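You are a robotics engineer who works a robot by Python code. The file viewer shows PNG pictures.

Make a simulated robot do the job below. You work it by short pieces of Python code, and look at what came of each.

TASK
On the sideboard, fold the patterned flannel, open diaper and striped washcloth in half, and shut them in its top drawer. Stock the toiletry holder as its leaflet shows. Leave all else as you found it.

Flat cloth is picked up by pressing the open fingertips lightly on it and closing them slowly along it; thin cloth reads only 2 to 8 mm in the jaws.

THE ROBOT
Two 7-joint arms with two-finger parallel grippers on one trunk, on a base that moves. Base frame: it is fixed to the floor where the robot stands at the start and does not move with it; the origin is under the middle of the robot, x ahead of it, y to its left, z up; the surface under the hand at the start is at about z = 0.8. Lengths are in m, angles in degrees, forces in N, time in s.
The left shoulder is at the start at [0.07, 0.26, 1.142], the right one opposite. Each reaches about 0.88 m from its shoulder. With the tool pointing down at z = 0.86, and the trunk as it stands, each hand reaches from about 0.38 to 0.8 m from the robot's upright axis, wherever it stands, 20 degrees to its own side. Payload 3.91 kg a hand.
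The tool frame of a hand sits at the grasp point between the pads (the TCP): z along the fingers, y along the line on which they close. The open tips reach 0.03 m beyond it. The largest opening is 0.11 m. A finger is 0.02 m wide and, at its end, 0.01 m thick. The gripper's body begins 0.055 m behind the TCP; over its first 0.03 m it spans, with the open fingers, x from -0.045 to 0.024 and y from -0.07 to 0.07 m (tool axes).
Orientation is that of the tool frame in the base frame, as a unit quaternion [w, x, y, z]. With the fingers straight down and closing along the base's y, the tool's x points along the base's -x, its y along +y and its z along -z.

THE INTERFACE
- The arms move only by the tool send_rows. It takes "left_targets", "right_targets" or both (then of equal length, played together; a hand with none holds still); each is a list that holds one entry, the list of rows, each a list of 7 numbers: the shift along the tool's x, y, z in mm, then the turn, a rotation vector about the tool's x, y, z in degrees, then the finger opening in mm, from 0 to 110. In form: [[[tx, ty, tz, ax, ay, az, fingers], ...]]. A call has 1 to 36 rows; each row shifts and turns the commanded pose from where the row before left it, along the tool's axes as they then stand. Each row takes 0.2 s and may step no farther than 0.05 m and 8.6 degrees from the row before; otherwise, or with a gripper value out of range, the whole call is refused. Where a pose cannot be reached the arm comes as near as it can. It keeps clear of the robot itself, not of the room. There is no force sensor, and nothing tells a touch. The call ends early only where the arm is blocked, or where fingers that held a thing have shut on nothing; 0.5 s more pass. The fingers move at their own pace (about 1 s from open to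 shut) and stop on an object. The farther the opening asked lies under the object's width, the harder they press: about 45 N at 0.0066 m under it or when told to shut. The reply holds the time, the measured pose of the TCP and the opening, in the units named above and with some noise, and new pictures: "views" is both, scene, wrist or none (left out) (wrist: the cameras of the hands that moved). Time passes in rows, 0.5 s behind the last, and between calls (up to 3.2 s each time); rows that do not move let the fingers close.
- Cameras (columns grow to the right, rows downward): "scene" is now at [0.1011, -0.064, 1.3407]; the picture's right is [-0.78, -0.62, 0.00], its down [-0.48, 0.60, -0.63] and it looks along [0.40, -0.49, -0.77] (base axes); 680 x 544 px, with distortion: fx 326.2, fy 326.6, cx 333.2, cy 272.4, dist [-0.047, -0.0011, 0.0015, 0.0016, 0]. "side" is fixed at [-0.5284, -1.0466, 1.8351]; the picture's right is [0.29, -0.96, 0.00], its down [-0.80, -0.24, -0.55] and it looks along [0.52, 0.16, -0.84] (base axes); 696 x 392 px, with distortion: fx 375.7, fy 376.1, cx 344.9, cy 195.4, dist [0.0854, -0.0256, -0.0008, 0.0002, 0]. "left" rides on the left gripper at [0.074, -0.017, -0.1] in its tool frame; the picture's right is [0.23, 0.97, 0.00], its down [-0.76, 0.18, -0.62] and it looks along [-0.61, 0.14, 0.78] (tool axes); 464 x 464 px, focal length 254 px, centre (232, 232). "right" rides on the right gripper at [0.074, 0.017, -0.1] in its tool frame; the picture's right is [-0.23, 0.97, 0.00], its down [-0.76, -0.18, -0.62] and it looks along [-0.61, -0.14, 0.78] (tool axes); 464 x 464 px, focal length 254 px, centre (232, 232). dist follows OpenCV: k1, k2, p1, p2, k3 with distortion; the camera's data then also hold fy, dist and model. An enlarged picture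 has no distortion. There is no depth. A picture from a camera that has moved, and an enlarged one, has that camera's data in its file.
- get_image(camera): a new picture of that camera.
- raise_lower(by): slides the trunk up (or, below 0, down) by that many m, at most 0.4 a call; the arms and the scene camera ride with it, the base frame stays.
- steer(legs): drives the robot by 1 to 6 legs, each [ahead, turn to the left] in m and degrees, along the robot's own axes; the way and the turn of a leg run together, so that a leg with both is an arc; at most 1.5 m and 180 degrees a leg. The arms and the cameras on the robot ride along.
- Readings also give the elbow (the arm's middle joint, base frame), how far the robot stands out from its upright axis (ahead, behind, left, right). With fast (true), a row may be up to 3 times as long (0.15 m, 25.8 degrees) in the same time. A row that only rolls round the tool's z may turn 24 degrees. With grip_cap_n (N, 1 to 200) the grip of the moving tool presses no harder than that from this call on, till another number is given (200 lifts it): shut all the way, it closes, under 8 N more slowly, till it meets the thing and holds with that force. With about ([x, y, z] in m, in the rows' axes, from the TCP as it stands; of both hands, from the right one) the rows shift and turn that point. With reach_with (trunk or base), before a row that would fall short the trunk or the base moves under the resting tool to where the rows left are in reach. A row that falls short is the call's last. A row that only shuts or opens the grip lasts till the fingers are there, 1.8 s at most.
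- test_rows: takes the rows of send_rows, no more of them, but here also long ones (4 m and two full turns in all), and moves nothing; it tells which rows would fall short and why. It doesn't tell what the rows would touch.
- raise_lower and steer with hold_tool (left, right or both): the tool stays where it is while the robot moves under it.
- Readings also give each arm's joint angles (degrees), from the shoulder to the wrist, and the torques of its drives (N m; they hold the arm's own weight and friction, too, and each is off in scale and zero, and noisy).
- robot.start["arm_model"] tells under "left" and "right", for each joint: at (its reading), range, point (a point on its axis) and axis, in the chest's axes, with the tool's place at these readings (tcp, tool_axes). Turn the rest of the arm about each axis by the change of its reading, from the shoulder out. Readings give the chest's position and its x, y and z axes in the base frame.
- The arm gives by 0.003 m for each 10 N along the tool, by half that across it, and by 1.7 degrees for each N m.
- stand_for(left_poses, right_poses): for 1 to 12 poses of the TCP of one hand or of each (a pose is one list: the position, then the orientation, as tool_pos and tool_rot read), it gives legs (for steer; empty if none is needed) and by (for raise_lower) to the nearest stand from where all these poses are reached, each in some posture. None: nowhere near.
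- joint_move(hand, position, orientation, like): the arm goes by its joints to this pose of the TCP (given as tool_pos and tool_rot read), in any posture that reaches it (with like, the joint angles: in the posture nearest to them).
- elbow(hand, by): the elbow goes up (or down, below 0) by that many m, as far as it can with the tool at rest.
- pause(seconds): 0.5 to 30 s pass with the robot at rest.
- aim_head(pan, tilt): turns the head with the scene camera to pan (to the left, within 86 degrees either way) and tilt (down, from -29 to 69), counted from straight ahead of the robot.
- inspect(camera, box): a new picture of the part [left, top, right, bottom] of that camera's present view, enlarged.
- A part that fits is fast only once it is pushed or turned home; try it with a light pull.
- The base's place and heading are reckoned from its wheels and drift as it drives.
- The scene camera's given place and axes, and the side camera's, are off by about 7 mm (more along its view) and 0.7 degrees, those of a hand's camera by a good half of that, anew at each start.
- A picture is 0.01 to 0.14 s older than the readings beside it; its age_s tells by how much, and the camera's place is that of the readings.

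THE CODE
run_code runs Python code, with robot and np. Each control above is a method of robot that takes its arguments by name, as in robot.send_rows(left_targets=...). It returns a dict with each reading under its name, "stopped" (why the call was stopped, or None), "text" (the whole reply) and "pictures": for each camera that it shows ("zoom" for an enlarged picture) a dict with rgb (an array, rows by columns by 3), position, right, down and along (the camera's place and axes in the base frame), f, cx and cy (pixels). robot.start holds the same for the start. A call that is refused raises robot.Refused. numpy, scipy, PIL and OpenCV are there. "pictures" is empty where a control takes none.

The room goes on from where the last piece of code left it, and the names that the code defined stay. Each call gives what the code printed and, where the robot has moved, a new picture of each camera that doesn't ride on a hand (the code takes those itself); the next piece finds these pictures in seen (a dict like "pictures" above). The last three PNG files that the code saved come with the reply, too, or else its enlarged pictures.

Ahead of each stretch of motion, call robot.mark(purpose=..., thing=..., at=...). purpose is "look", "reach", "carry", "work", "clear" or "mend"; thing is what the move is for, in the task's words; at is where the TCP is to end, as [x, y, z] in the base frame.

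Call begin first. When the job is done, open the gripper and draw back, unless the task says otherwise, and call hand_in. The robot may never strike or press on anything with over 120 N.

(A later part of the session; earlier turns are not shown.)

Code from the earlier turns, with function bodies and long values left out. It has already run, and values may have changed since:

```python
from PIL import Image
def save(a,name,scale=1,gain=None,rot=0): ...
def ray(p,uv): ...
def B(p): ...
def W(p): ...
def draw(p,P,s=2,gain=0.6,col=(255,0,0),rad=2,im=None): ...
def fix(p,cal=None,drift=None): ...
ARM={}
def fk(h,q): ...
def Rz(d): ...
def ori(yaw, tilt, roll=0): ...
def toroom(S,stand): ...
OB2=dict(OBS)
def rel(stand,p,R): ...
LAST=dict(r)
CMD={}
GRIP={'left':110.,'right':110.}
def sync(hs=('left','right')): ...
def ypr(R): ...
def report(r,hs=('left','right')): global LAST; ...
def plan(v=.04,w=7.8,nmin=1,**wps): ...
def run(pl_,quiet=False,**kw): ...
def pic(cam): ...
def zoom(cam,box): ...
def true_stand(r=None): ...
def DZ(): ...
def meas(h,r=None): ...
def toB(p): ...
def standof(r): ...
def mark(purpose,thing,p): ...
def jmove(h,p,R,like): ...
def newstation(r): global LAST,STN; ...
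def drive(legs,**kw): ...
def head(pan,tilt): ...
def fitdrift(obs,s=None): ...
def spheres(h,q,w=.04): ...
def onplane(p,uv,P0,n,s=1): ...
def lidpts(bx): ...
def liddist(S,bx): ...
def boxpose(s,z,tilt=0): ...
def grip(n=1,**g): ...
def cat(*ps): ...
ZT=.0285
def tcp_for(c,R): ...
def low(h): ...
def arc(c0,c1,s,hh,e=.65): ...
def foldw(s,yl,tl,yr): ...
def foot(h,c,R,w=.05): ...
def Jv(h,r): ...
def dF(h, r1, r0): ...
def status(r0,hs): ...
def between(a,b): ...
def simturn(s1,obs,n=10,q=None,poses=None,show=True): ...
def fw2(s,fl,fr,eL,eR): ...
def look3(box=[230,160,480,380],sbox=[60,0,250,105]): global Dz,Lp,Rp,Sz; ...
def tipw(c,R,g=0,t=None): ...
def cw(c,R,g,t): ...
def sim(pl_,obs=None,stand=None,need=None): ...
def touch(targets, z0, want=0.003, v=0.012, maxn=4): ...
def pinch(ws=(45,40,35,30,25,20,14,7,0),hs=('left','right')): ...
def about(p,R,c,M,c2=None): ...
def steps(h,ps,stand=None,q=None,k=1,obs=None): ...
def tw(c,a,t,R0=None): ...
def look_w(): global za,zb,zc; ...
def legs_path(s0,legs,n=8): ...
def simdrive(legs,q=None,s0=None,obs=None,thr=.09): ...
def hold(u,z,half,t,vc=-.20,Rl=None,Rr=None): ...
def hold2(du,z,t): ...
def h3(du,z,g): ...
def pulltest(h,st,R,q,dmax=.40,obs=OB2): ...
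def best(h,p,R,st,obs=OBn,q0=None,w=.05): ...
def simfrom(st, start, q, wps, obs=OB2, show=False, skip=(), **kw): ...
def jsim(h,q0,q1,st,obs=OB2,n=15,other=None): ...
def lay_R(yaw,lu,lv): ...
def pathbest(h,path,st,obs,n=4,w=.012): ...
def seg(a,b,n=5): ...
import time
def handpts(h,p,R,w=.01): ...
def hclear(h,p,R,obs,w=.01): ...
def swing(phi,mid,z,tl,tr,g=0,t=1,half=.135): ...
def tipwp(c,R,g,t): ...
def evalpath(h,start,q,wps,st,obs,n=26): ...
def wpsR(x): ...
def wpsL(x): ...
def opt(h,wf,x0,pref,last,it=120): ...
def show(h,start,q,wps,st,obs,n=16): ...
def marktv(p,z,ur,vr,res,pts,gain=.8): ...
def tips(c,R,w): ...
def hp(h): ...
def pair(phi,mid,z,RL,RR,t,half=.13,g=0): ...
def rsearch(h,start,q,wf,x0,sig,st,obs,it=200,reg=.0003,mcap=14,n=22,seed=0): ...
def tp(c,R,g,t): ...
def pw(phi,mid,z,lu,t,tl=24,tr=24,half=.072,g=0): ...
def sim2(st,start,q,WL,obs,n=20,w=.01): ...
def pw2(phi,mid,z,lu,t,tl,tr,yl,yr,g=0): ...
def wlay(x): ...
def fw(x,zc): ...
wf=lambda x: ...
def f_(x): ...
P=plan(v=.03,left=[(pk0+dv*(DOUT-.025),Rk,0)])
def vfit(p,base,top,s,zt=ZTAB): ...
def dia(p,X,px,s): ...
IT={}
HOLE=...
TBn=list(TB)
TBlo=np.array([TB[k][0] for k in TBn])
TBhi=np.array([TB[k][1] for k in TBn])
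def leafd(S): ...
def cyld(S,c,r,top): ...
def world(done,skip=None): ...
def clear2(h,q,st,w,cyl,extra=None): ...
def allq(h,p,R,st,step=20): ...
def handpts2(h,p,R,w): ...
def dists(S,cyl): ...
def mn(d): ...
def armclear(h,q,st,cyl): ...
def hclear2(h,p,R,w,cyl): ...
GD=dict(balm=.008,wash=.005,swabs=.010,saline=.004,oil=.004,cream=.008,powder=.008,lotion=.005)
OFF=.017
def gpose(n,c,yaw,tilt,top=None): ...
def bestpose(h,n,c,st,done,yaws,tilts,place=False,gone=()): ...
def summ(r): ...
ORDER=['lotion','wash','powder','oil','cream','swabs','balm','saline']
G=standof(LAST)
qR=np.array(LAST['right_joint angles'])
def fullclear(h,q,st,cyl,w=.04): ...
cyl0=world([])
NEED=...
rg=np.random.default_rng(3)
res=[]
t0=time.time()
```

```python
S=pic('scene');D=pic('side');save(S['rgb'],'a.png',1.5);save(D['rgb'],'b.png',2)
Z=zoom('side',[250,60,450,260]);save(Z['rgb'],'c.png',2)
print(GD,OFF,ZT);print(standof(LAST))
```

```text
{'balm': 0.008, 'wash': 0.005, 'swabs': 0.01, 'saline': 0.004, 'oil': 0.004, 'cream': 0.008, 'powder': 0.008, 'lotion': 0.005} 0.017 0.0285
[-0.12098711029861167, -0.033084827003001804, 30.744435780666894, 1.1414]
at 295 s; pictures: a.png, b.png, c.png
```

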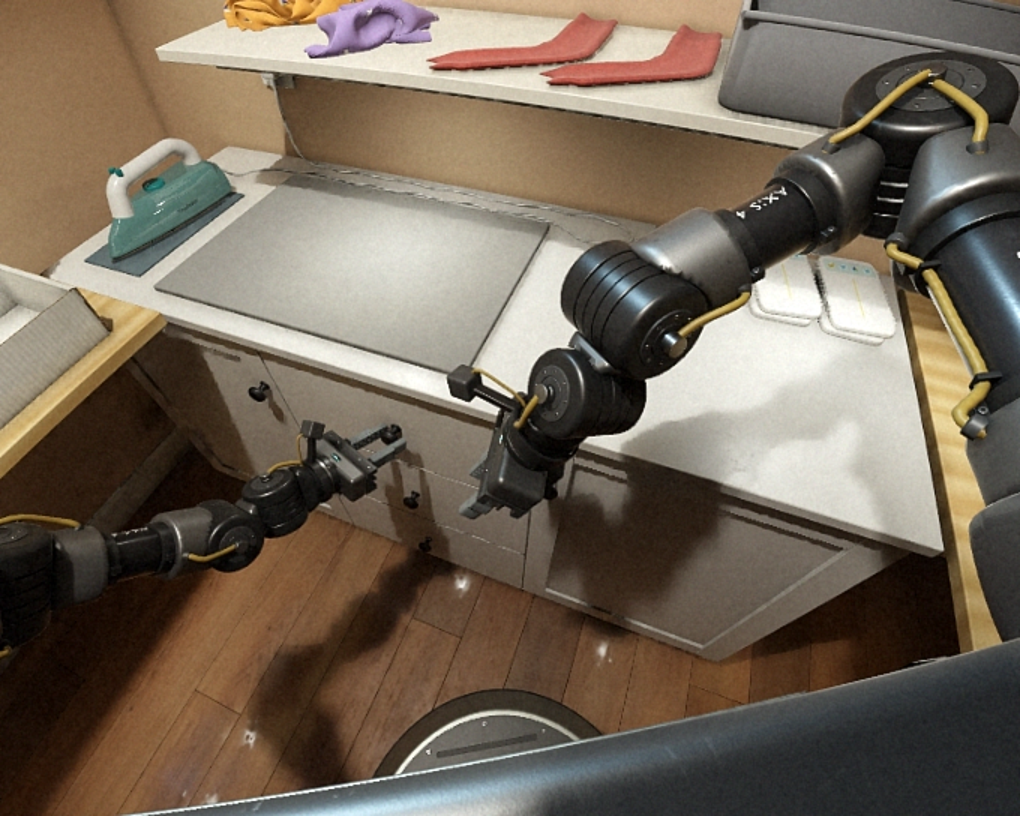

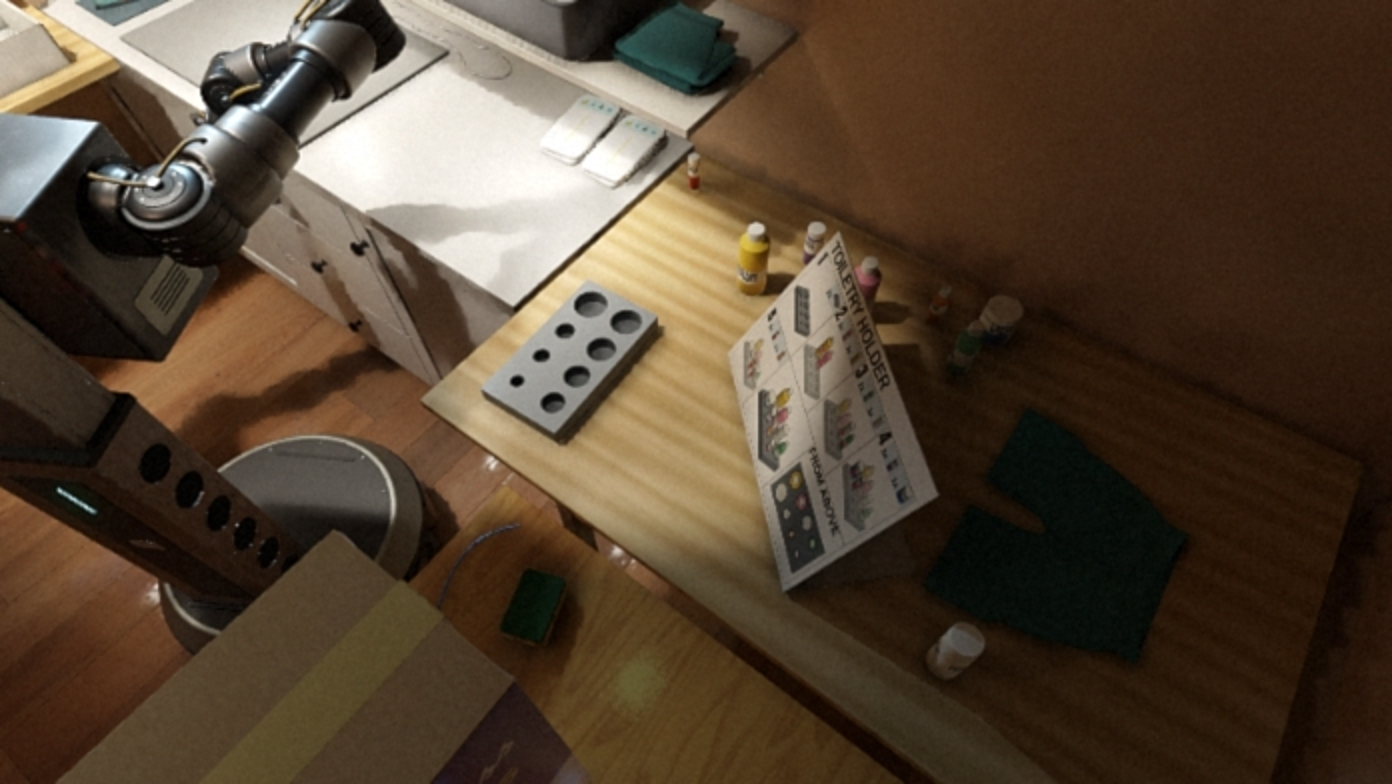

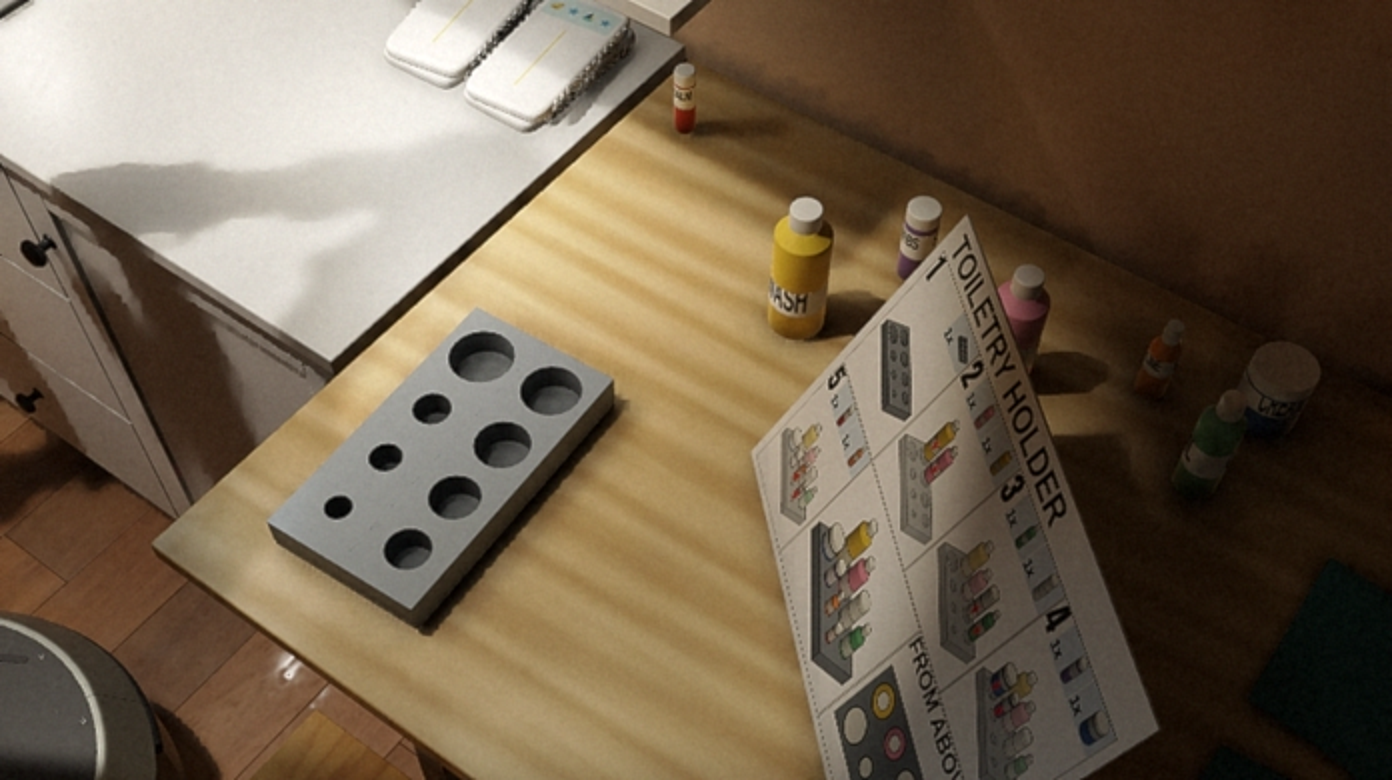

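```python
for hd in (-70,-80,-90):
    st=[.09,-.35,hd,1.40]
    print('heading',hd)
    r=bestpose('left','lotion',IT['lotion'][:2],st,[],range(-100,1,15),(20,30,40))
    for x in r[:4]:print('  pick',x)
    r=bestpose('left','lotion',HOLE['lotion'],st,[],range(-130,-30,15),(20,30,40),place=True)
    for x in r[:4]:print('  place',x)
```

```text
heading -70
  pick (45, -85, 40, 0.053, 'shelf', 20, (0.019, 'leaflet'), array([ 58.,  -3.,  80.,  45.,  29., -52.,  69.]), array([ 0.48, -0.63,  1.2 ]))
  pick (45, -85, 40, 0.061, 'shelf', 22, (0.019, 'leaflet'), array([ 63.,  -1.,  90.,  43.,  35., -46.,  56.]), array([ 0.49, -0.64,  1.23]))
  pick (45, -85, 40, 0.066, 'shelf', 24, (0.019, 'leaflet'), array([ 67.,   1., 102.,  41.,  39., -39.,  43.]), array([ 0.51, -0.64,  1.24]))
  pick (45, -85, 40, 0.068, 'shelf', 26, (0.019, 'leaflet'), array([ 70.,   3., 115.,  40.,  41., -32.,  30.]), array([ 0.53, -0.64,  1.26]))
  place (42, -100, 40, 0.048, 'chest', 14, (0.085, 'holder'), array([ -25.,    3.,   12.,  130.,  -60.,  -54., -153.]), array([ 0.34, -0.19,  1.05]))
  place (42, -100, 40, 0.048, 'chest', 14, (0.085, 'holder'), array([ -26.,   13.,    1.,  130.,  -47.,  -54., -152.]), array([ 0.39, -0.17,  1.06]))
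  place (42, -100, 40, 0.048, 'chest', 14, (0.085, 'holder'), array([ -26.,   23.,   -9.,  130.,  -33.,  -53., -150.]), array([ 0.45, -0.16,  1.07]))
  place (40, -115, 20, 0.04, 'towel', 14, (0.086, 'holder'), array([  74.,   38., -133.,  130.,  -26.,  -51.,  -71.]), array([ 0.66, -0.53,  1.3 ]))
heading -80
  pick (45, -85, 20, 0.048, 'towel', 36, (0.019, 'leaflet'), array([  72.,   44., -111.,   45.,  -36.,   11.,  -83.]), array([ 0.64, -0.6 ,  1.3 ]))
  pick (45, -85, 20, 0.051, 'leaflet', 22, (0.019, 'leaflet'), array([  76.,   43., -125.,   47.,  -28.,   15.,  -73.]), array([ 0.64, -0.61,  1.31]))
  pick (45, -85, 20, 0.051, 'leaflet', 25, (0.019, 'leaflet'), array([ 74.,  17., 122.,  36.,  53.,  -6.,  24.]), array([ 0.55, -0.68,  1.29]))
  pick (45, -85, 20, 0.051, 'leaflet', 28, (0.019, 'leaflet'), array([ 71.,  15., 109.,  33.,  56., -16.,  35.]), array([ 0.54, -0.68,  1.27]))
  place (39, -115, 40, 0.045, 'shelf', 13, (0.085, 'holder'), array([ -30.,   12.,   19.,  131.,  -68.,  -41., -147.]), array([ 0.42, -0.2 ,  1.07]))
  place (38, -115, 40, 0.045, 'shelf', 13, (0.085, 'holder'), array([ -33.,   22.,   10.,  131.,  -54.,  -41., -146.]), array([ 0.47, -0.19,  1.09]))
  place (33, -100, 40, 0.072, 'chest', 11, (0.085, 'holder'), array([ -38.,   13.,    7.,  133.,  -35.,  -49., -156.]), array([ 0.41, -0.16,  1.09]))
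  place (33, -100, 40, 0.067, 'shelf', 11, (0.085, 'holder'), array([ -38.,   22.,   -4.,  133.,  -21.,  -49., -156.]), array([ 0.47, -0.16,  1.1 ]))
heading -90
  pick (45, -100, 20, 0.05, 'towel', 47, (0.024, 'leaflet'), array([  63.,   61.,  -98.,   52.,  -37.,   13., -102.]), array([ 0.67, -0.61,  1.3 ]))
  pick (45, -100, 20, 0.065, 'towel', 34, (0.024, 'leaflet'), array([  70.,   60., -113.,   54.,  -30.,   16.,  -94.]), array([ 0.67, -0.61,  1.32]))
  pick (45, -100, 20, 0.066, 'leaflet', 20, (0.024, 'leaflet'), array([  76.,   59., -127.,   56.,  -22.,   19.,  -86.]), array([ 0.66, -0.62,  1.33]))
  pick (45, -100, 20, 0.066, 'leaflet', 21, (0.024, 'leaflet'), array([ 73.,  30., 126.,  41.,  60., -10.,   2.]), array([ 0.56, -0.72,  1.29]))
  place (33, -115, 40, 0.051, 'shelf', 11, (0.085, 'holder'), array([ -40.,    5.,   32.,  133.,  -65.,  -35., -152.]), array([ 0.4, -0.2,  1.1]))
  place (33, -115, 40, 0.051, 'shelf', 11, (0.085, 'holder'), array([ -44.,   14.,   22.,  133.,  -50.,  -35., -152.]), array([ 0.45, -0.19,  1.12]))
  place (30, -115, 40, 0.03, 'shelf', 11, (0.085, 'holder'), array([ -47.,   23.,   12.,  133.,  -36.,  -35., -152.]), array([ 0.51, -0.19,  1.14]))
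  place (28, -100, 40, 0.064, 'chest', 9, (0.085, 'holder'), array([ -45.,   -0.,   24.,  135.,  -43.,  -42., -159.]), array([ 0.36, -0.17,  1.11]))
at 295 s; pictures: none, as the robot has not moved
```

```python
st=standof(LAST);pk,Rk_=CMD['left'];print(pk,ypr(Rk_),GRIP)
def trav(st,x,y,z,yaw,tilt):
    p,R=rel(st,[x,y,0],ori(yaw,tilt));p[2]=st[3]+z;return p,R
G0=GRIP['left'];GRIP['left']=48
for (x,y,z,yaw,tilt) in [(.42,.30,-.27,0,30),(.40,.34,-.27,-10,35),(.45,.30,-.25,-10,35),(.38,.30,-.27,-15,30)]:
    pt,Rt=trav(st,x,y,z,yaw,tilt)
    P=plan(left=[(pk-Rk_[:,2]*.055,Rk_,48,1),(pk-Rk_[:,2]*.11+[0,0,.03],ori(-12,65),48,1.8),(pt,Rt,48,4.5)])
    T=sim(P,{k:v for k,v in OB2.items() if k!='side'});print(pt.round(3),T['left'][2][-1][4,:3].round(2))
    q=T['left'][0][-1];print('   elbow chest',fk('left',q)[2][3].round(2))
GRIP['left']=G0
# what the chest hides
for uv in [(120,816),(500,742),(1020,640)]:
    o_,v=ray(fix(S),(uv[0]/1.5,uv[1]/1.5));Rb=Rz(st[2]);print(Rb.T@(W(o_)-[st[0],st[1],st[3]]),Rb.T@W(v))
```

```text
[0.346  0.3619 0.6659] [-18.  72.   0.] {'left': 0, 'right': 40.0}
sim left 12 None
Traceback (most recent call last):
  File "code180", line 8, in <module>
    T=sim(P,{k:v for k,v in OB2.items() if k!='side'});print(pt.round(3),T['left'][2][-1][4,:3].round(2))
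                                                                         ~~~~~~~~~^^^
TypeError: 'NoneType' object is not subscriptable
at 295 s; pictures: none, as the robot has not moved
```

```python
steps('left',P['left'],obs={k:v for k,v in OB2.items() if k!='side'});GRIP['left']=G0
print(ARM['left']['rng'])
for uv in [(120,816),(500,742),(1020,640)]:
    o_,v=ray(fix(S),(uv[0]/1.5,uv[1]/1.5));Rb=Rz(st[2]);print(Rb.T@(W(o_)-[st[0],st[1],st[3]]),Rb.T@W(v))
```

```text
0 [0.329 0.368 0.669] [  50.   32. -107.   76.   26.    1. -115.] 0.0 ltab 0.172 elb [-0.07  0.51  0.92]
1 [0.296 0.378 0.683] [  51.   38. -108.   84.   27.   -0. -117.] 0.0 ltab 0.159 elb [-0.09  0.53  0.93]
2 [0.269 0.387 0.706] [  53.   44. -109.   95.   24.   -9. -118.] 0.0 ltab 0.152 elb [-0.12  0.55  0.96]
3 [0.244 0.395 0.732] [  56.   49. -109.  105.   21.  -17. -117.] 0.0 ltab 0.155 elb [-0.14  0.57  0.98]
4 [0.223 0.401 0.752] [  58.   53. -109.  113.   17.  -27. -113.] 0.0001 ltab 0.161 elb [-0.16  0.58  1.  ]
5 [0.201 0.408 0.771] [  61.   56. -109.  120.   11.  -37. -107.] 0.0 ltab 0.17 elb [-0.17  0.59  1.02]
6 [0.18  0.414 0.79 ] [  66.   59. -109.  126.    2.  -45.  -96.] 0.0 chest 0.161 elb [-0.18  0.59  1.04]
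7 [0.159 0.42  0.809] [  74.   60. -110.  132.  -14.  -51.  -78.] 0.0002 chest 0.152 elb [-0.18  0.6   1.07]
8 [0.138 0.426 0.827] [  85.   57. -115.  136.  -36.  -54.  -50.] 0.0001 chest 0.145 elb [-0.15  0.6   1.11]
9 [0.117 0.432 0.845] [  97.   51. -122.  141.  -54.  -52.  -21.] 0.0 chest 0.14 elb [-0.11  0.6   1.16]
10 [0.097 0.437 0.863] [ 115.   40. -145.  142.  -45.  -46.   -8.] 0.008 chest 0.144 elb [-0.07  0.57  1.25]
11 [0.087 0.439 0.871] [ 118.   39. -145.  142.  -48.  -41.   -3.] 0.0138 chest 0.149 elb [-0.07  0.56  1.26]
[[ -66.  170.]
 [ -23.  147.]
 [-147.  147.]
 [   2.  144.]
 [ -84.   84.]
 [-115.  115.]
 [-172.  172.]]
[ 0.1298 -0.0166  0.1945] [ 0.0241  0.5337 -0.8453]
[ 0.1298 -0.0166  0.1945] [ 0.048  -0.0078 -0.9988]
[ 0.1298 -0.0166  0.1945] [ 0.0126 -0.7254 -0.6882]
at 295 s; pictures: none, as the robot has not moved
```

```python
GRIP['left']=48
for (x,y,z,yaw,tilt) in [(.50,.26,-.30,-5,30),(.52,.24,-.29,-10,30),(.48,.22,-.32,-15,35)]:
    pt,Rt=trav(st,x,y,z,yaw,tilt)
    P=plan(left=[(pk-Rk_[:,2]*.055,Rk_,48,1),(pk-Rk_[:,2]*.10+[0,0,.03],ori(-12,65),48,1.8),(pt,Rt,48,4.5)])
    T=sim(P,{k:v for k,v in OB2.items() if k!='side'})
    if T['left']:
        print(pt.round(3),T['left'][2][-1][4,:3].round(2));q=T['left'][0][-1];print('   elbow chest',fk('left',q)[2][3].round(2))
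GRIP['left']=G0
```

```text
sim left 11 (array([  95.,   43., -112.,  128.,  -65.,  -38.,  -16.]), (0.153, 'ltab'), 16)
  between arms 0.195
[0.176 0.446 0.841] [-0.06  0.58  1.15]
   elbow chest [0.37 0.5  0.01]
sim left 11 (array([  95.,   42., -110.,  124.,  -63.,  -34.,  -23.]), (0.153, 'ltab'), 19)
  between arms 0.18
[0.203 0.439 0.851] [-0.05  0.58  1.16]
   elbow chest [0.37 0.49 0.02]
sim left 10 (array([  91.,   41., -115.,  131.,  -55.,  -48.,  -26.]), (0.15, 'chest'), 13)
  between arms 0.179
[0.179 0.401 0.821] [-0.05  0.58  1.13]
   elbow chest [ 0.37  0.49 -0.01]
at 295 s; pictures: none, as the robot has not moved
```

```python
pt,Rt=trav(st,.52,.24,-.29,-10,30)
mark('clear','top drawer',pt)
run(grip(left=48),quiet=True,grip_cap_n=200)
print(LAST['left_grip_width'])
P=plan(left=[(pk-Rk_[:,2]*.055,Rk_,48,1),(pk-Rk_[:,2]*.10+[0,0,.03],ori(-12,65),48,1.8),(pt,Rt,48,4.5)])
sim(P,{k:v for k,v in OB2.items() if k!='side'},need=.05)
run(P)
Sz=zoom('scene',[100,200,400,440]);save(Sz['rgb'],'a.png',1.7)
```

```text
0.0477
sim left 11 (array([  95.,   42., -110.,  124.,  -63.,  -34.,  -23.]), (0.153, 'ltab'), 19)
  between arms 0.18
t 298.5 stopped None stand [-0.12  -0.033 30.744  1.141]
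  left [0.2021 0.4392 0.8513] [19.9 30.3 -0.7] err [-1.1  0.2 -0.1] 0.5 grip 0.0483 
     q [  95.6   42.2 -110.9  124.4  -61.4  -34.1  -23.6] elb [-0.07  0.57  1.16] side 0.177 
     tq [19.72, -0.57, 7.39, 0.13, 0.26, -0.44, 0.01]
at 299 s; pictures: scene, side, a.png
```

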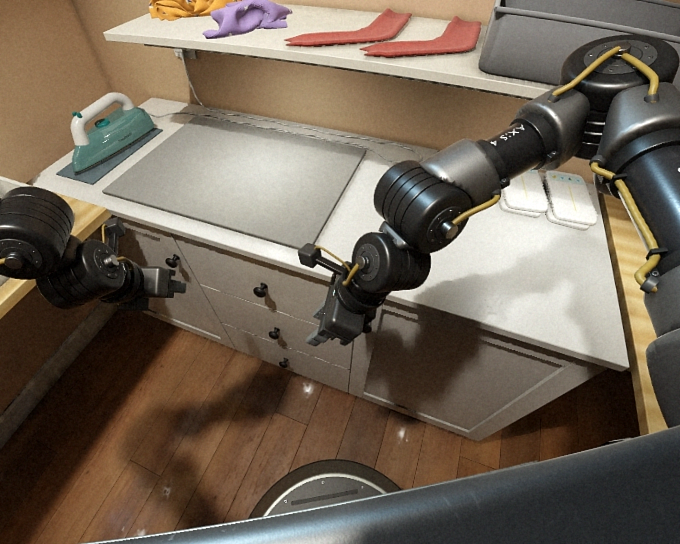

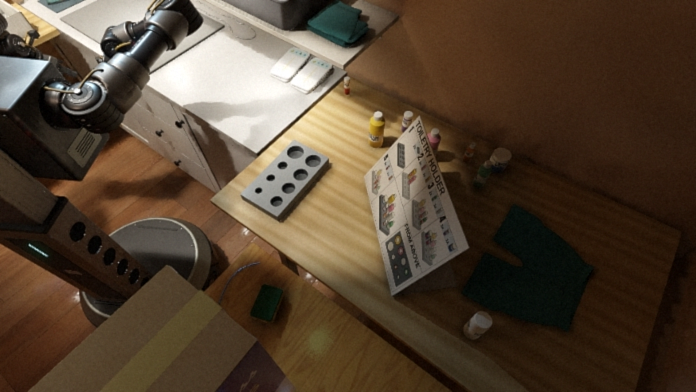

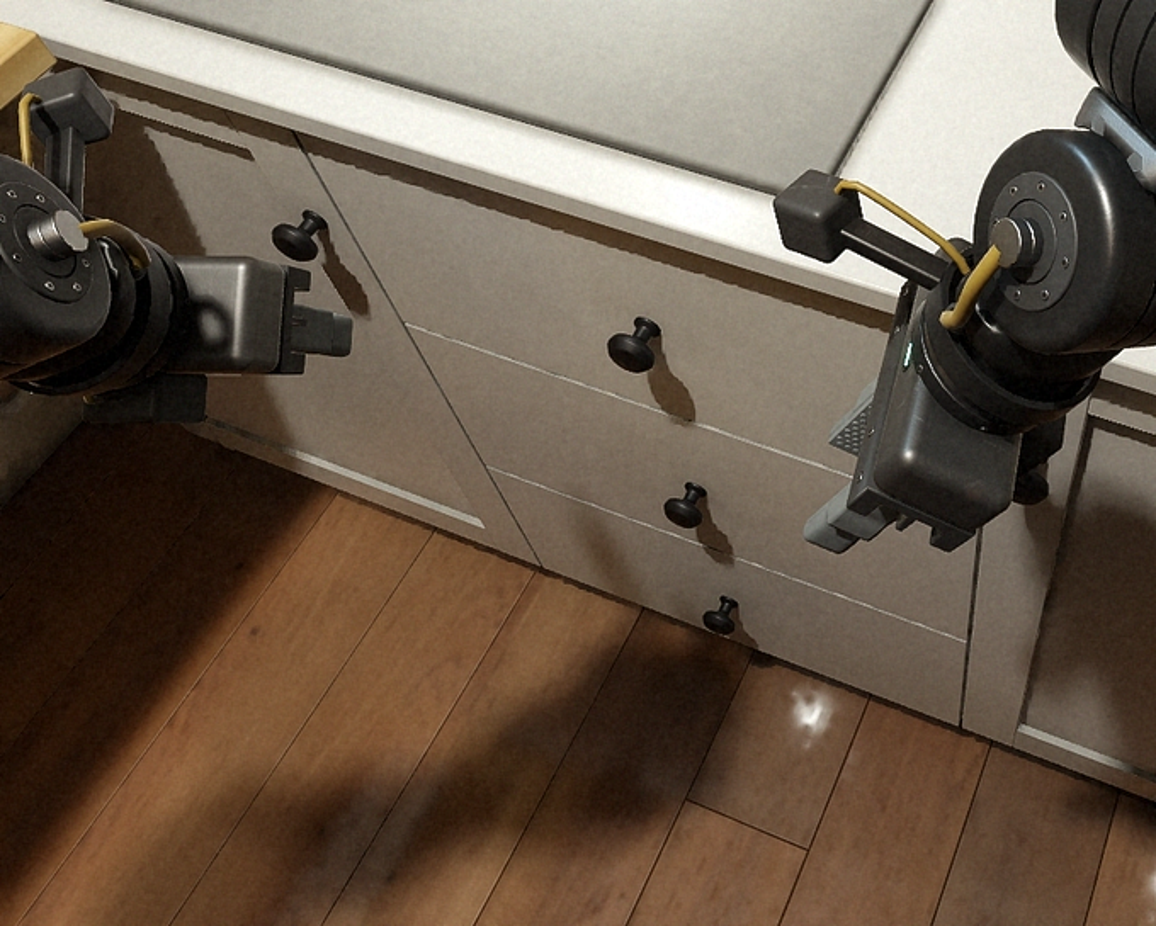

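```python
OT={k:v for k,v in zip(TBn,zip(TBlo,TBhi))}
OT.update({k:OB2[k] for k in('ltab','lbox','lid','flap','flapL','heap','iron')})
OT['leaflet']=([.22,-1.17,.79],[.64,-.75,1.06])
st=standof(LAST);stH=st[:3]+[1.40]
qR0=np.array(LAST['right_joint angles']);qL0=np.array(LAST['left_joint angles'])
for qP in ([-50,52,-45,100,-28,9,-60],[-12,38,-114,64,15,30,-60]):
    qP=np.array(qP,float);print(qP,fk('right',qP)[0].round(3))
    jsim('right',qR0,qP,stH,OT,25)
    e=simdrive([(0,-87)],q={'right':qP},s0=stH,obs=OT,thr=.12)
    e2=simdrive([(0.38,0),(0,-24)],q={'right':qP},s0=e,obs=OT,thr=.12)
    e3=simdrive([(0,-38)],q={'right':qP},s0=e2,obs=OT,thr=.12)
    for z in(1.25,1.12):simdrive([(0,1)],q={'right':qP},s0=e3[:3]+[z],obs=OT,thr=.12)
print(LAST['text'])
```

```text
[-50.  52. -45. 100. -28.   9. -60.] [-0.167 -0.228 -0.537]
   jsim (0.055, 'chest') zmin 0.849 between 0.168
end [ -0.12   -0.033 -56.256   1.4  ] {('left', 'planter'): 0.117, ('right', 'carton'): 0.082}
end [  0.091  -0.349 -80.256   1.4  ] {('left', 'shelf'): 0.005, ('left', 'towel'): 0.019, ('left', 'planter'): 0.091, ('left', 'leaflet'): 0.063, ('right', 'desk'): 0.106, ('right', 'jar'): 0.085}
end [   0.091   -0.349 -118.256    1.4  ] {('left', 'carton'): 0.118, ('left', 'leaflet'): 0.063}
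end [   0.091   -0.349 -117.256    1.25 ] {('left', 'carton'): 0.118, ('left', 'leaflet'): 0.042}
end [   0.091   -0.349 -117.256    1.12 ] {('left', 'tab'): 0.059, ('left', 'desk'): 0.058, ('left', 'carton'): 0.118, ('left', 'leaflet'): -0.022}
[ -12.   38. -114.   64.   15.   30.  -60.] [-0.209 -0.219 -0.654]
   jsim (0.067, 'tab') zmin 0.727 between 0.17
end [ -0.12   -0.033 -56.256   1.4  ] {('left', 'planter'): 0.117, ('right', 'desk'): 0.071}
end [  0.091  -0.349 -80.256   1.4  ] {('left', 'shelf'): 0.005, ('left', 'towel'): 0.019, ('left', 'planter'): 0.091, ('left', 'leaflet'): 0.063, ('right', 'desk'): 0.078, ('right', 'carton'): 0.066, ('right', 'jar'): 0.07}
end [   0.091   -0.349 -118.256    1.4  ] {('left', 'carton'): 0.118, ('left', 'leaflet'): 0.063}
end [   0.091   -0.349 -117.256    1.25 ] {('left', 'carton'): 0.118, ('left', 'leaflet'): 0.042}
end [   0.091   -0.349 -117.256    1.12 ] {('left', 'tab'): 0.059, ('left', 'desk'): 0.058, ('left', 'carton'): 0.118, ('left', 'leaflet'): -0.022}
t: 298.5
left_tool_pos: [0.3185, 0.3444, 0.8513]
left_tool_rot: [0.002, 0.965, 0.004, 0.261]
left_grip_width: 0.0483
left_joint angles: [95.6, 42.2, -110.9, 124.4, -61.4, -34.1, -23.6]
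left_joint torques: [19.72, -0.57, 7.39, 0.13, 0.26, -0.44, 0.01]
left_elbow: [0.127, 0.564, 1.16]
right_tool_pos: [0.2471, 0.0412, 0.86]
right_tool_rot: [-0.171, 0.745, 0.622, 0.17]
right_grip_width: 0.0397
right_joint angles: [98.8, 21.1, -113.8, 131.2, -44.1, -21.0, -58.3]
right_joint torques: [20.22, 0.65, 7.3, 0.82, 0.85, -0.21, 0.06]
right_elbow: [0.344, -0.274, 1.184]
left joints allow a turn about the tool's z of: [150.0, -190.0]
trunk travel left (down, up): [-0.651, 0.289]
robot x, y, heading: [-0.1492, 0.0131, 10.6]
stands out: [0.55, 0.28, 0.57, 0.45]
chest position: [-0.1467, 0.0119, 1.1414]
chest axes: [[0.9833, 0.1819, -0.0002], [-0.1819, 0.9833, 0.0001], [0.0002, 0.0, 1.0]]
head pan, tilt: [-10.0, 52.0]
at 299 s; pictures: none, as the robot has not moved
```

```python
qP=np.array([-50,52,-45,100,-28,9,-60.])
mark('reach','lotion',[.70,-.84,1.0])
r=robot.raise_lower(by=0.27);LAST=r;sync();report(r)
st=standof(LAST)
qR0=np.array(LAST['right_joint angles']);jsim('right',qR0,qP,st,OT,25)
p_,R_,_,_=fk('right',qP);pP,RP=rel(st,p_,R_);pP[2]+=st[3];print(pP)
```

```text
t 302.8 stopped None stand [-0.12  -0.033 30.744  1.412]
  left [0.2026 0.4395 1.1206] [20.7 30.  -0.1] err [0. 0. 0.] 0.0 grip 0.0483 
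     q [  95.8   41.8 -111.5  124.3  -61.3  -34.2  -23.4] elb [-0.07  0.57  1.43] chest 0.2 
     tq [19.72, 0.06, 8.02, 1.21, 0.19, -0.42, -0.02]
  right [0.2399 0.1303 1.1294] [105.2  27.7   5.3] err [0. 0. 0.] 0.0 grip 0.0397 
     q [  98.9   21.  -114.4  131.1  -43.5  -21.   -58.5] elb [ 0.42 -0.14  1.46] chest 0.12 
     tq [20.38, 0.88, 7.42, 0.91, 0.86, -0.16, 0.05]
   jsim (0.055, 'chest') zmin 0.861 between 0.168
[-0.1471 -0.3141  0.8756]
at 303 s; pictures: scene, side
```

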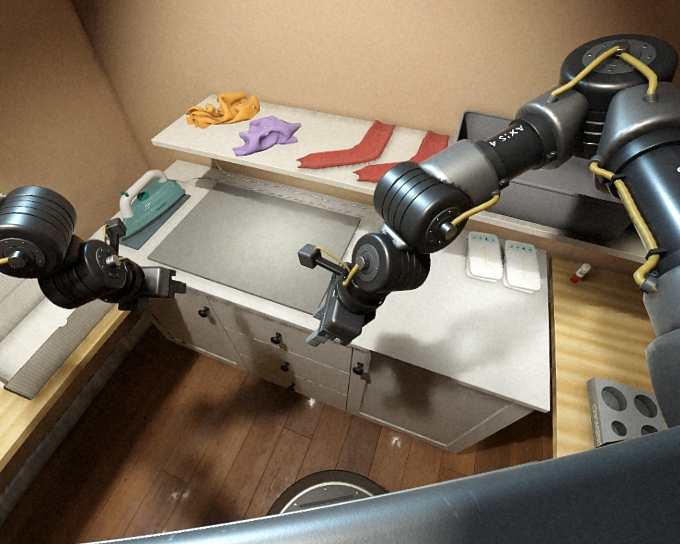

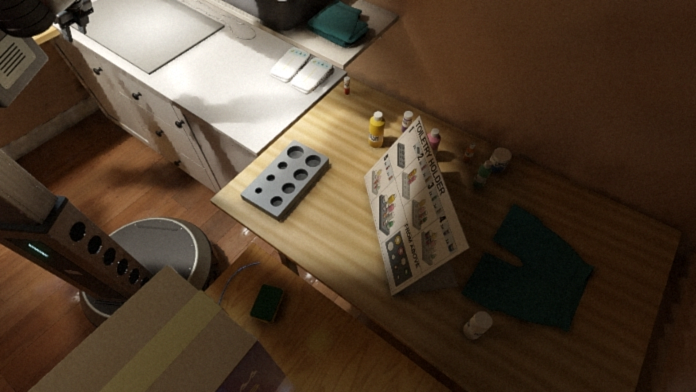

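```python
a=CMD['right'][0];b=pP
for t in np.linspace(0,1,11):
    q=qR0+(qP-qR0)*t;p_,R_,Pj,_=fk('right',q);p_=rel(st,p_,R_)[0]+[0,0,st[3]]
    s=np.clip((p_-a)@(b-a)/((b-a)@(b-a)),0,1);print(round(t,1),p_.round(2),round(np.linalg.norm(p_-a-s*(b-a)),3),toroom(Pj[3][None],st)[0].round(2))
```

```text
0.0 [0.24 0.13 1.13] 0.001 [ 0.44 -0.13  1.46]
0.1 [0.19 0.13 1.09] 0.044 [ 0.44 -0.15  1.37]
0.2 [0.15 0.13 1.06] 0.077 [ 0.43 -0.18  1.28]
0.3 [0.12 0.11 1.02] 0.101 [ 0.39 -0.22  1.21]
0.4 [0.09 0.09 0.99] 0.118 [ 0.35 -0.27  1.16]
0.5 [0.06 0.06 0.95] 0.128 [ 0.29 -0.32  1.12]
0.6 [0.03 0.01 0.92] 0.13 [ 0.24 -0.38  1.11]
0.7 [-0.01 -0.05  0.89] 0.123 [ 0.18 -0.43  1.12]
0.8 [-0.05 -0.13  0.87] 0.101 [ 0.13 -0.48  1.14]
0.9 [-0.1  -0.22  0.86] 0.06 [ 0.09 -0.52  1.18]
1.0 [-0.15 -0.31  0.88] 0.0 [ 0.07 -0.56  1.23]
at 303 s; pictures: none, as the robot has not moved
```

```python
mark('clear','right arm',pP)
r=jmove('right',pP,RP,qP)
st=standof(LAST)
e=simdrive([(0,-64)],obs=OT,thr=.13)
e=simdrive([(0.39,-46)],s0=e,obs=OT,thr=.13)
```

```text
t 308.4 stopped None stand [-0.12  -0.033 30.744  1.41 ]
  right [-0.1472 -0.3139  0.8758] [137.8  57.1 160.8] err [-0.1  0.2  0.2] 0.3 grip 0.0397 
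     q [-49.4  52.7 -46.2 100.8 -27.2   8.5 -59.3] elb [ 0.05 -0.56  1.23] tab2 0.155 
     tq [-9.9, 7.97, -2.7, 4.21, -1.15, 0.61, 0.03]
end [ -0.12   -0.033 -33.256   1.41 ] {('left', 'planter'): 0.117, ('right', 'carton'): 0.081}
end [  0.091  -0.349 -79.256   1.41 ] {('left', 'shelf'): 0.06, ('left', 'towel'): 0.093, ('left', 'planter'): 0.06, ('left', 'leaflet'): 0.075}
at 308 s; pictures: scene, side
```

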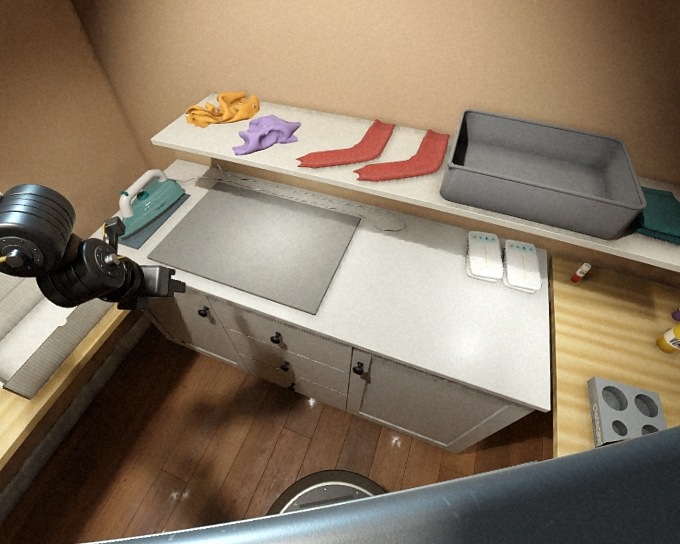

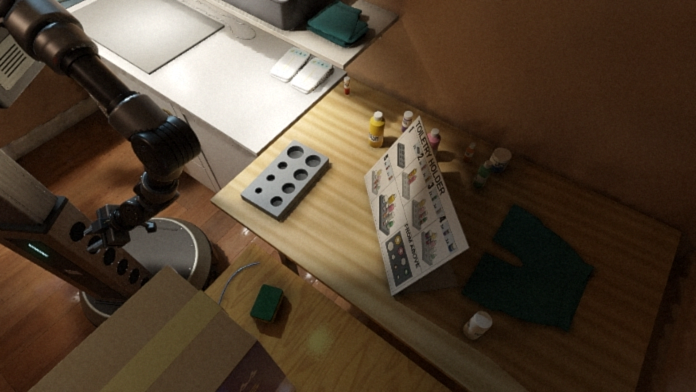

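```python
A0=pic('scene');A0z=zoom('scene',[500,230,680,460])
A1=head(-60,52);save(A1['rgb'],'a.png',2,.75);save(A0z['rgb'],'b.png',1.7)
```

```text
at 310 s; pictures: scene, side, a.png, b.png
```

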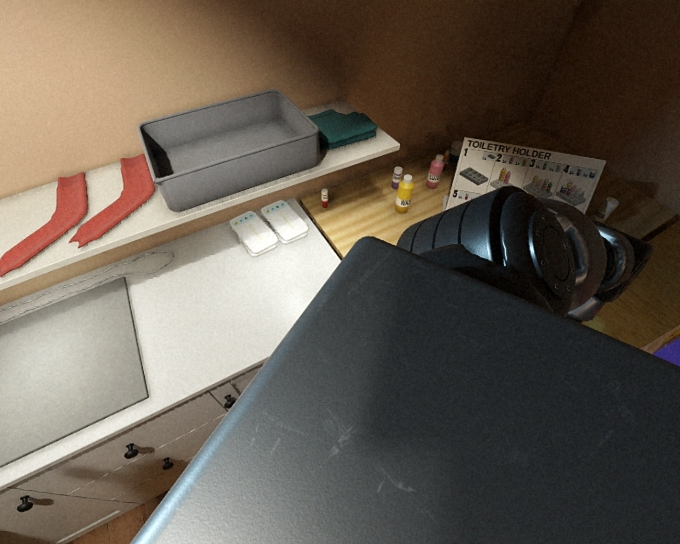

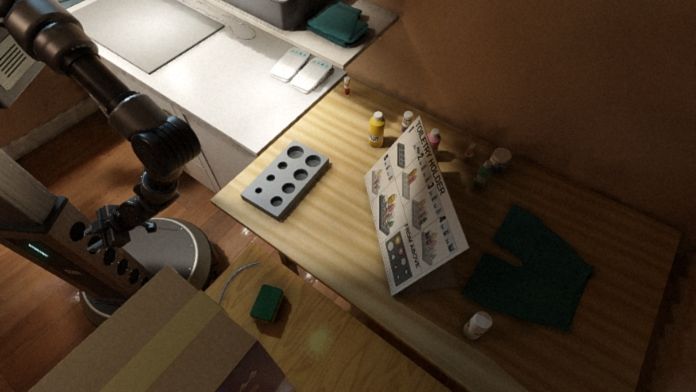

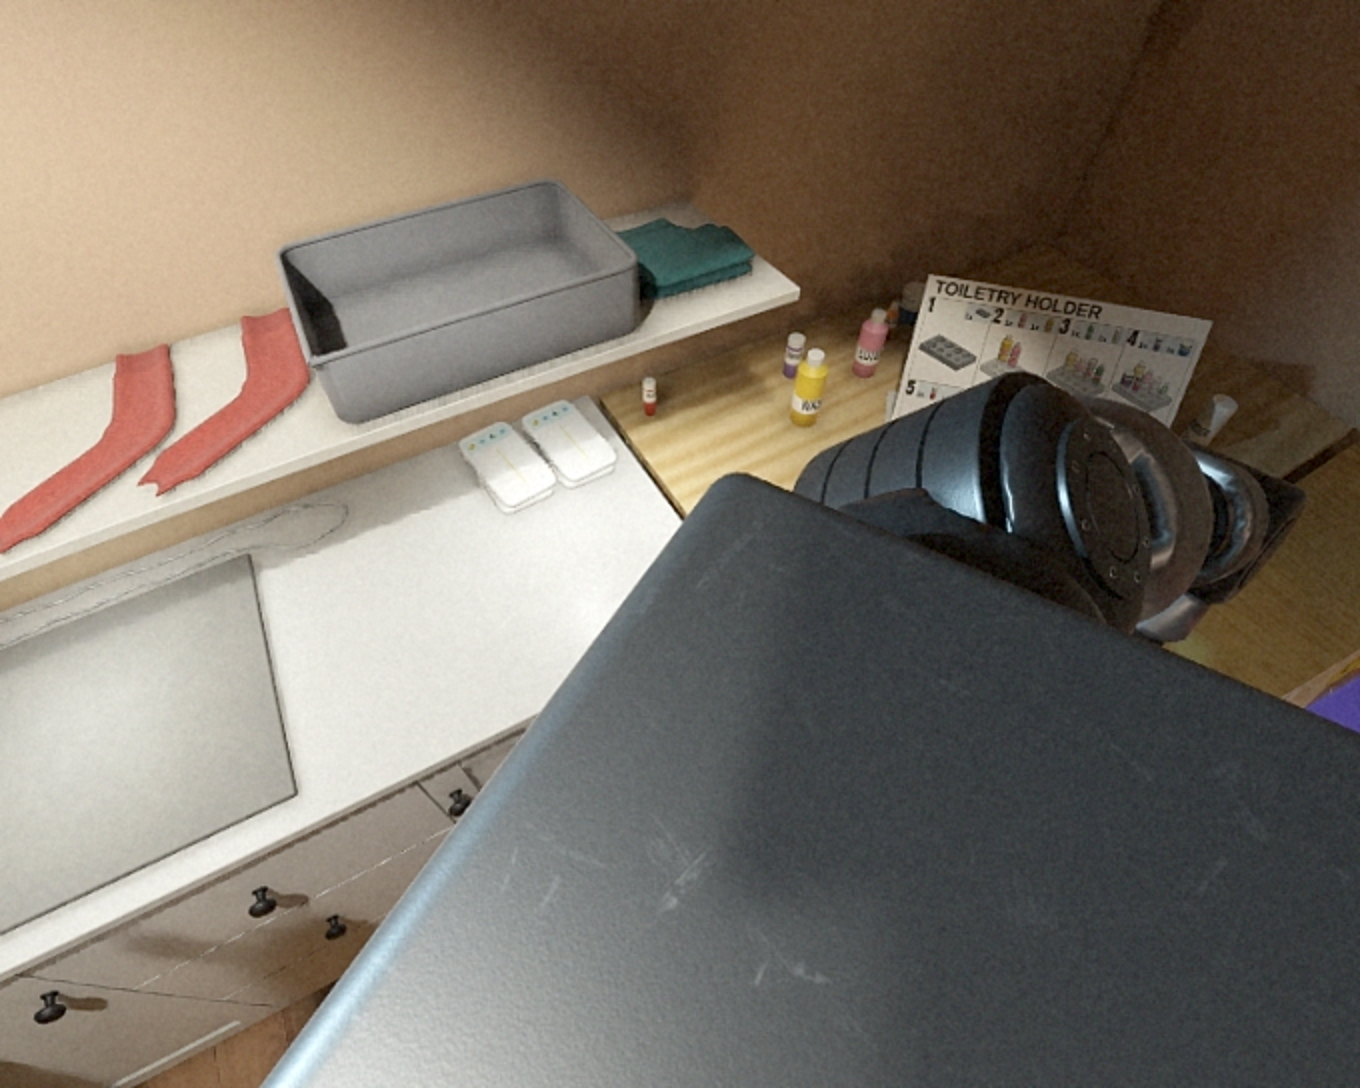

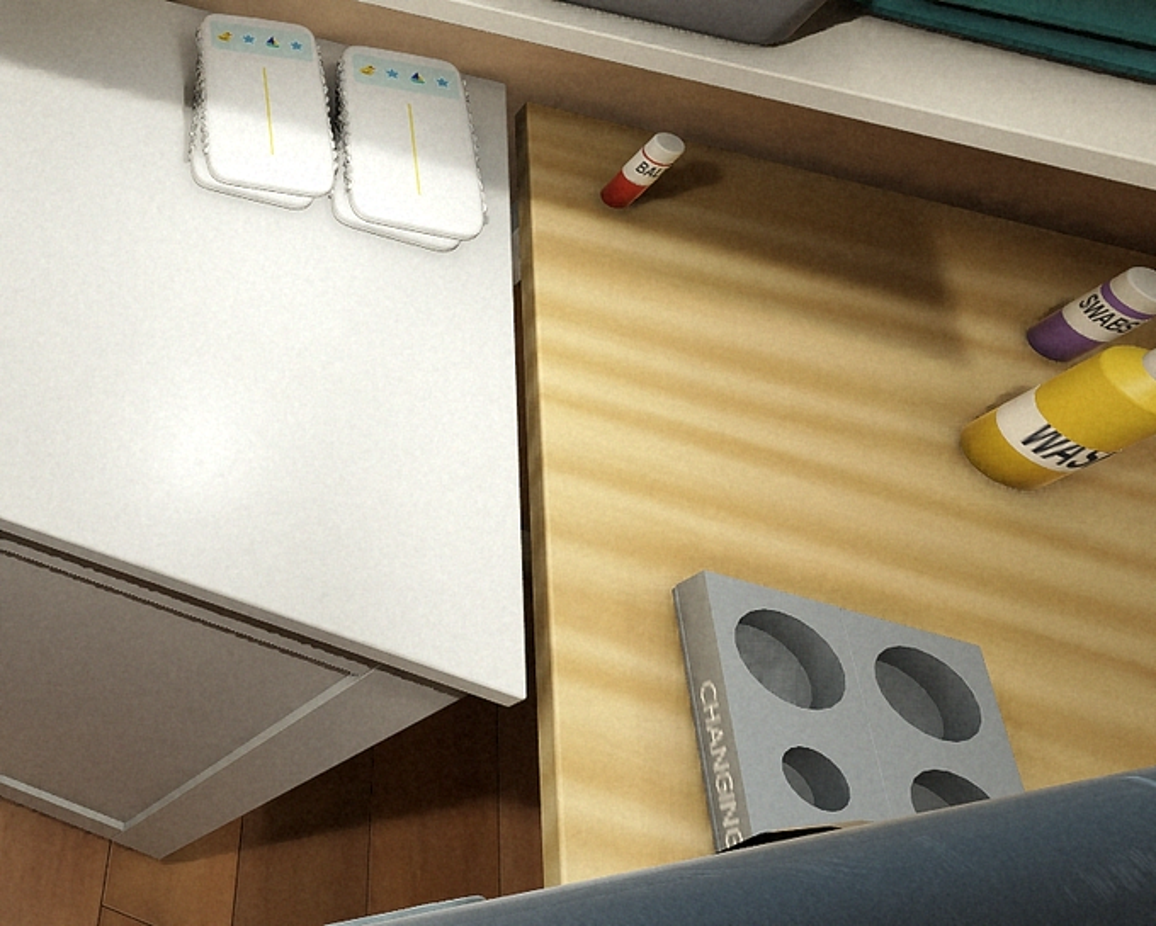

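```python
def boxpts(lo,hi,n=25):
    P=[]
    for a in range(3):
        b,c=[k for k in range(3) if k!=a]
        for x in(lo[b],hi[b]):
            for y in(lo[c],hi[c]):
                for t in np.linspace(lo[a],hi[a],n):
                    p=np.zeros(3);p[a]=t;p[b]=x;p[c]=y;P.append(B(p))
    return np.array(P)
D=pic('side')
cp=boxpts(*OT['carton'])
Image.fromarray(draw(fix(D),cp,2)).save('a.png');Image.fromarray(draw(fix(A1),cp,2)).save('b.png')
A1z=zoom('scene',[310,120,480,256]);save(A1z['rgb'],'c.png',1.7,.75)
A1p=zoom('scene',[560,150,680,246])
```

```text
at 310 s; pictures: a.png, b.png, c.png
```

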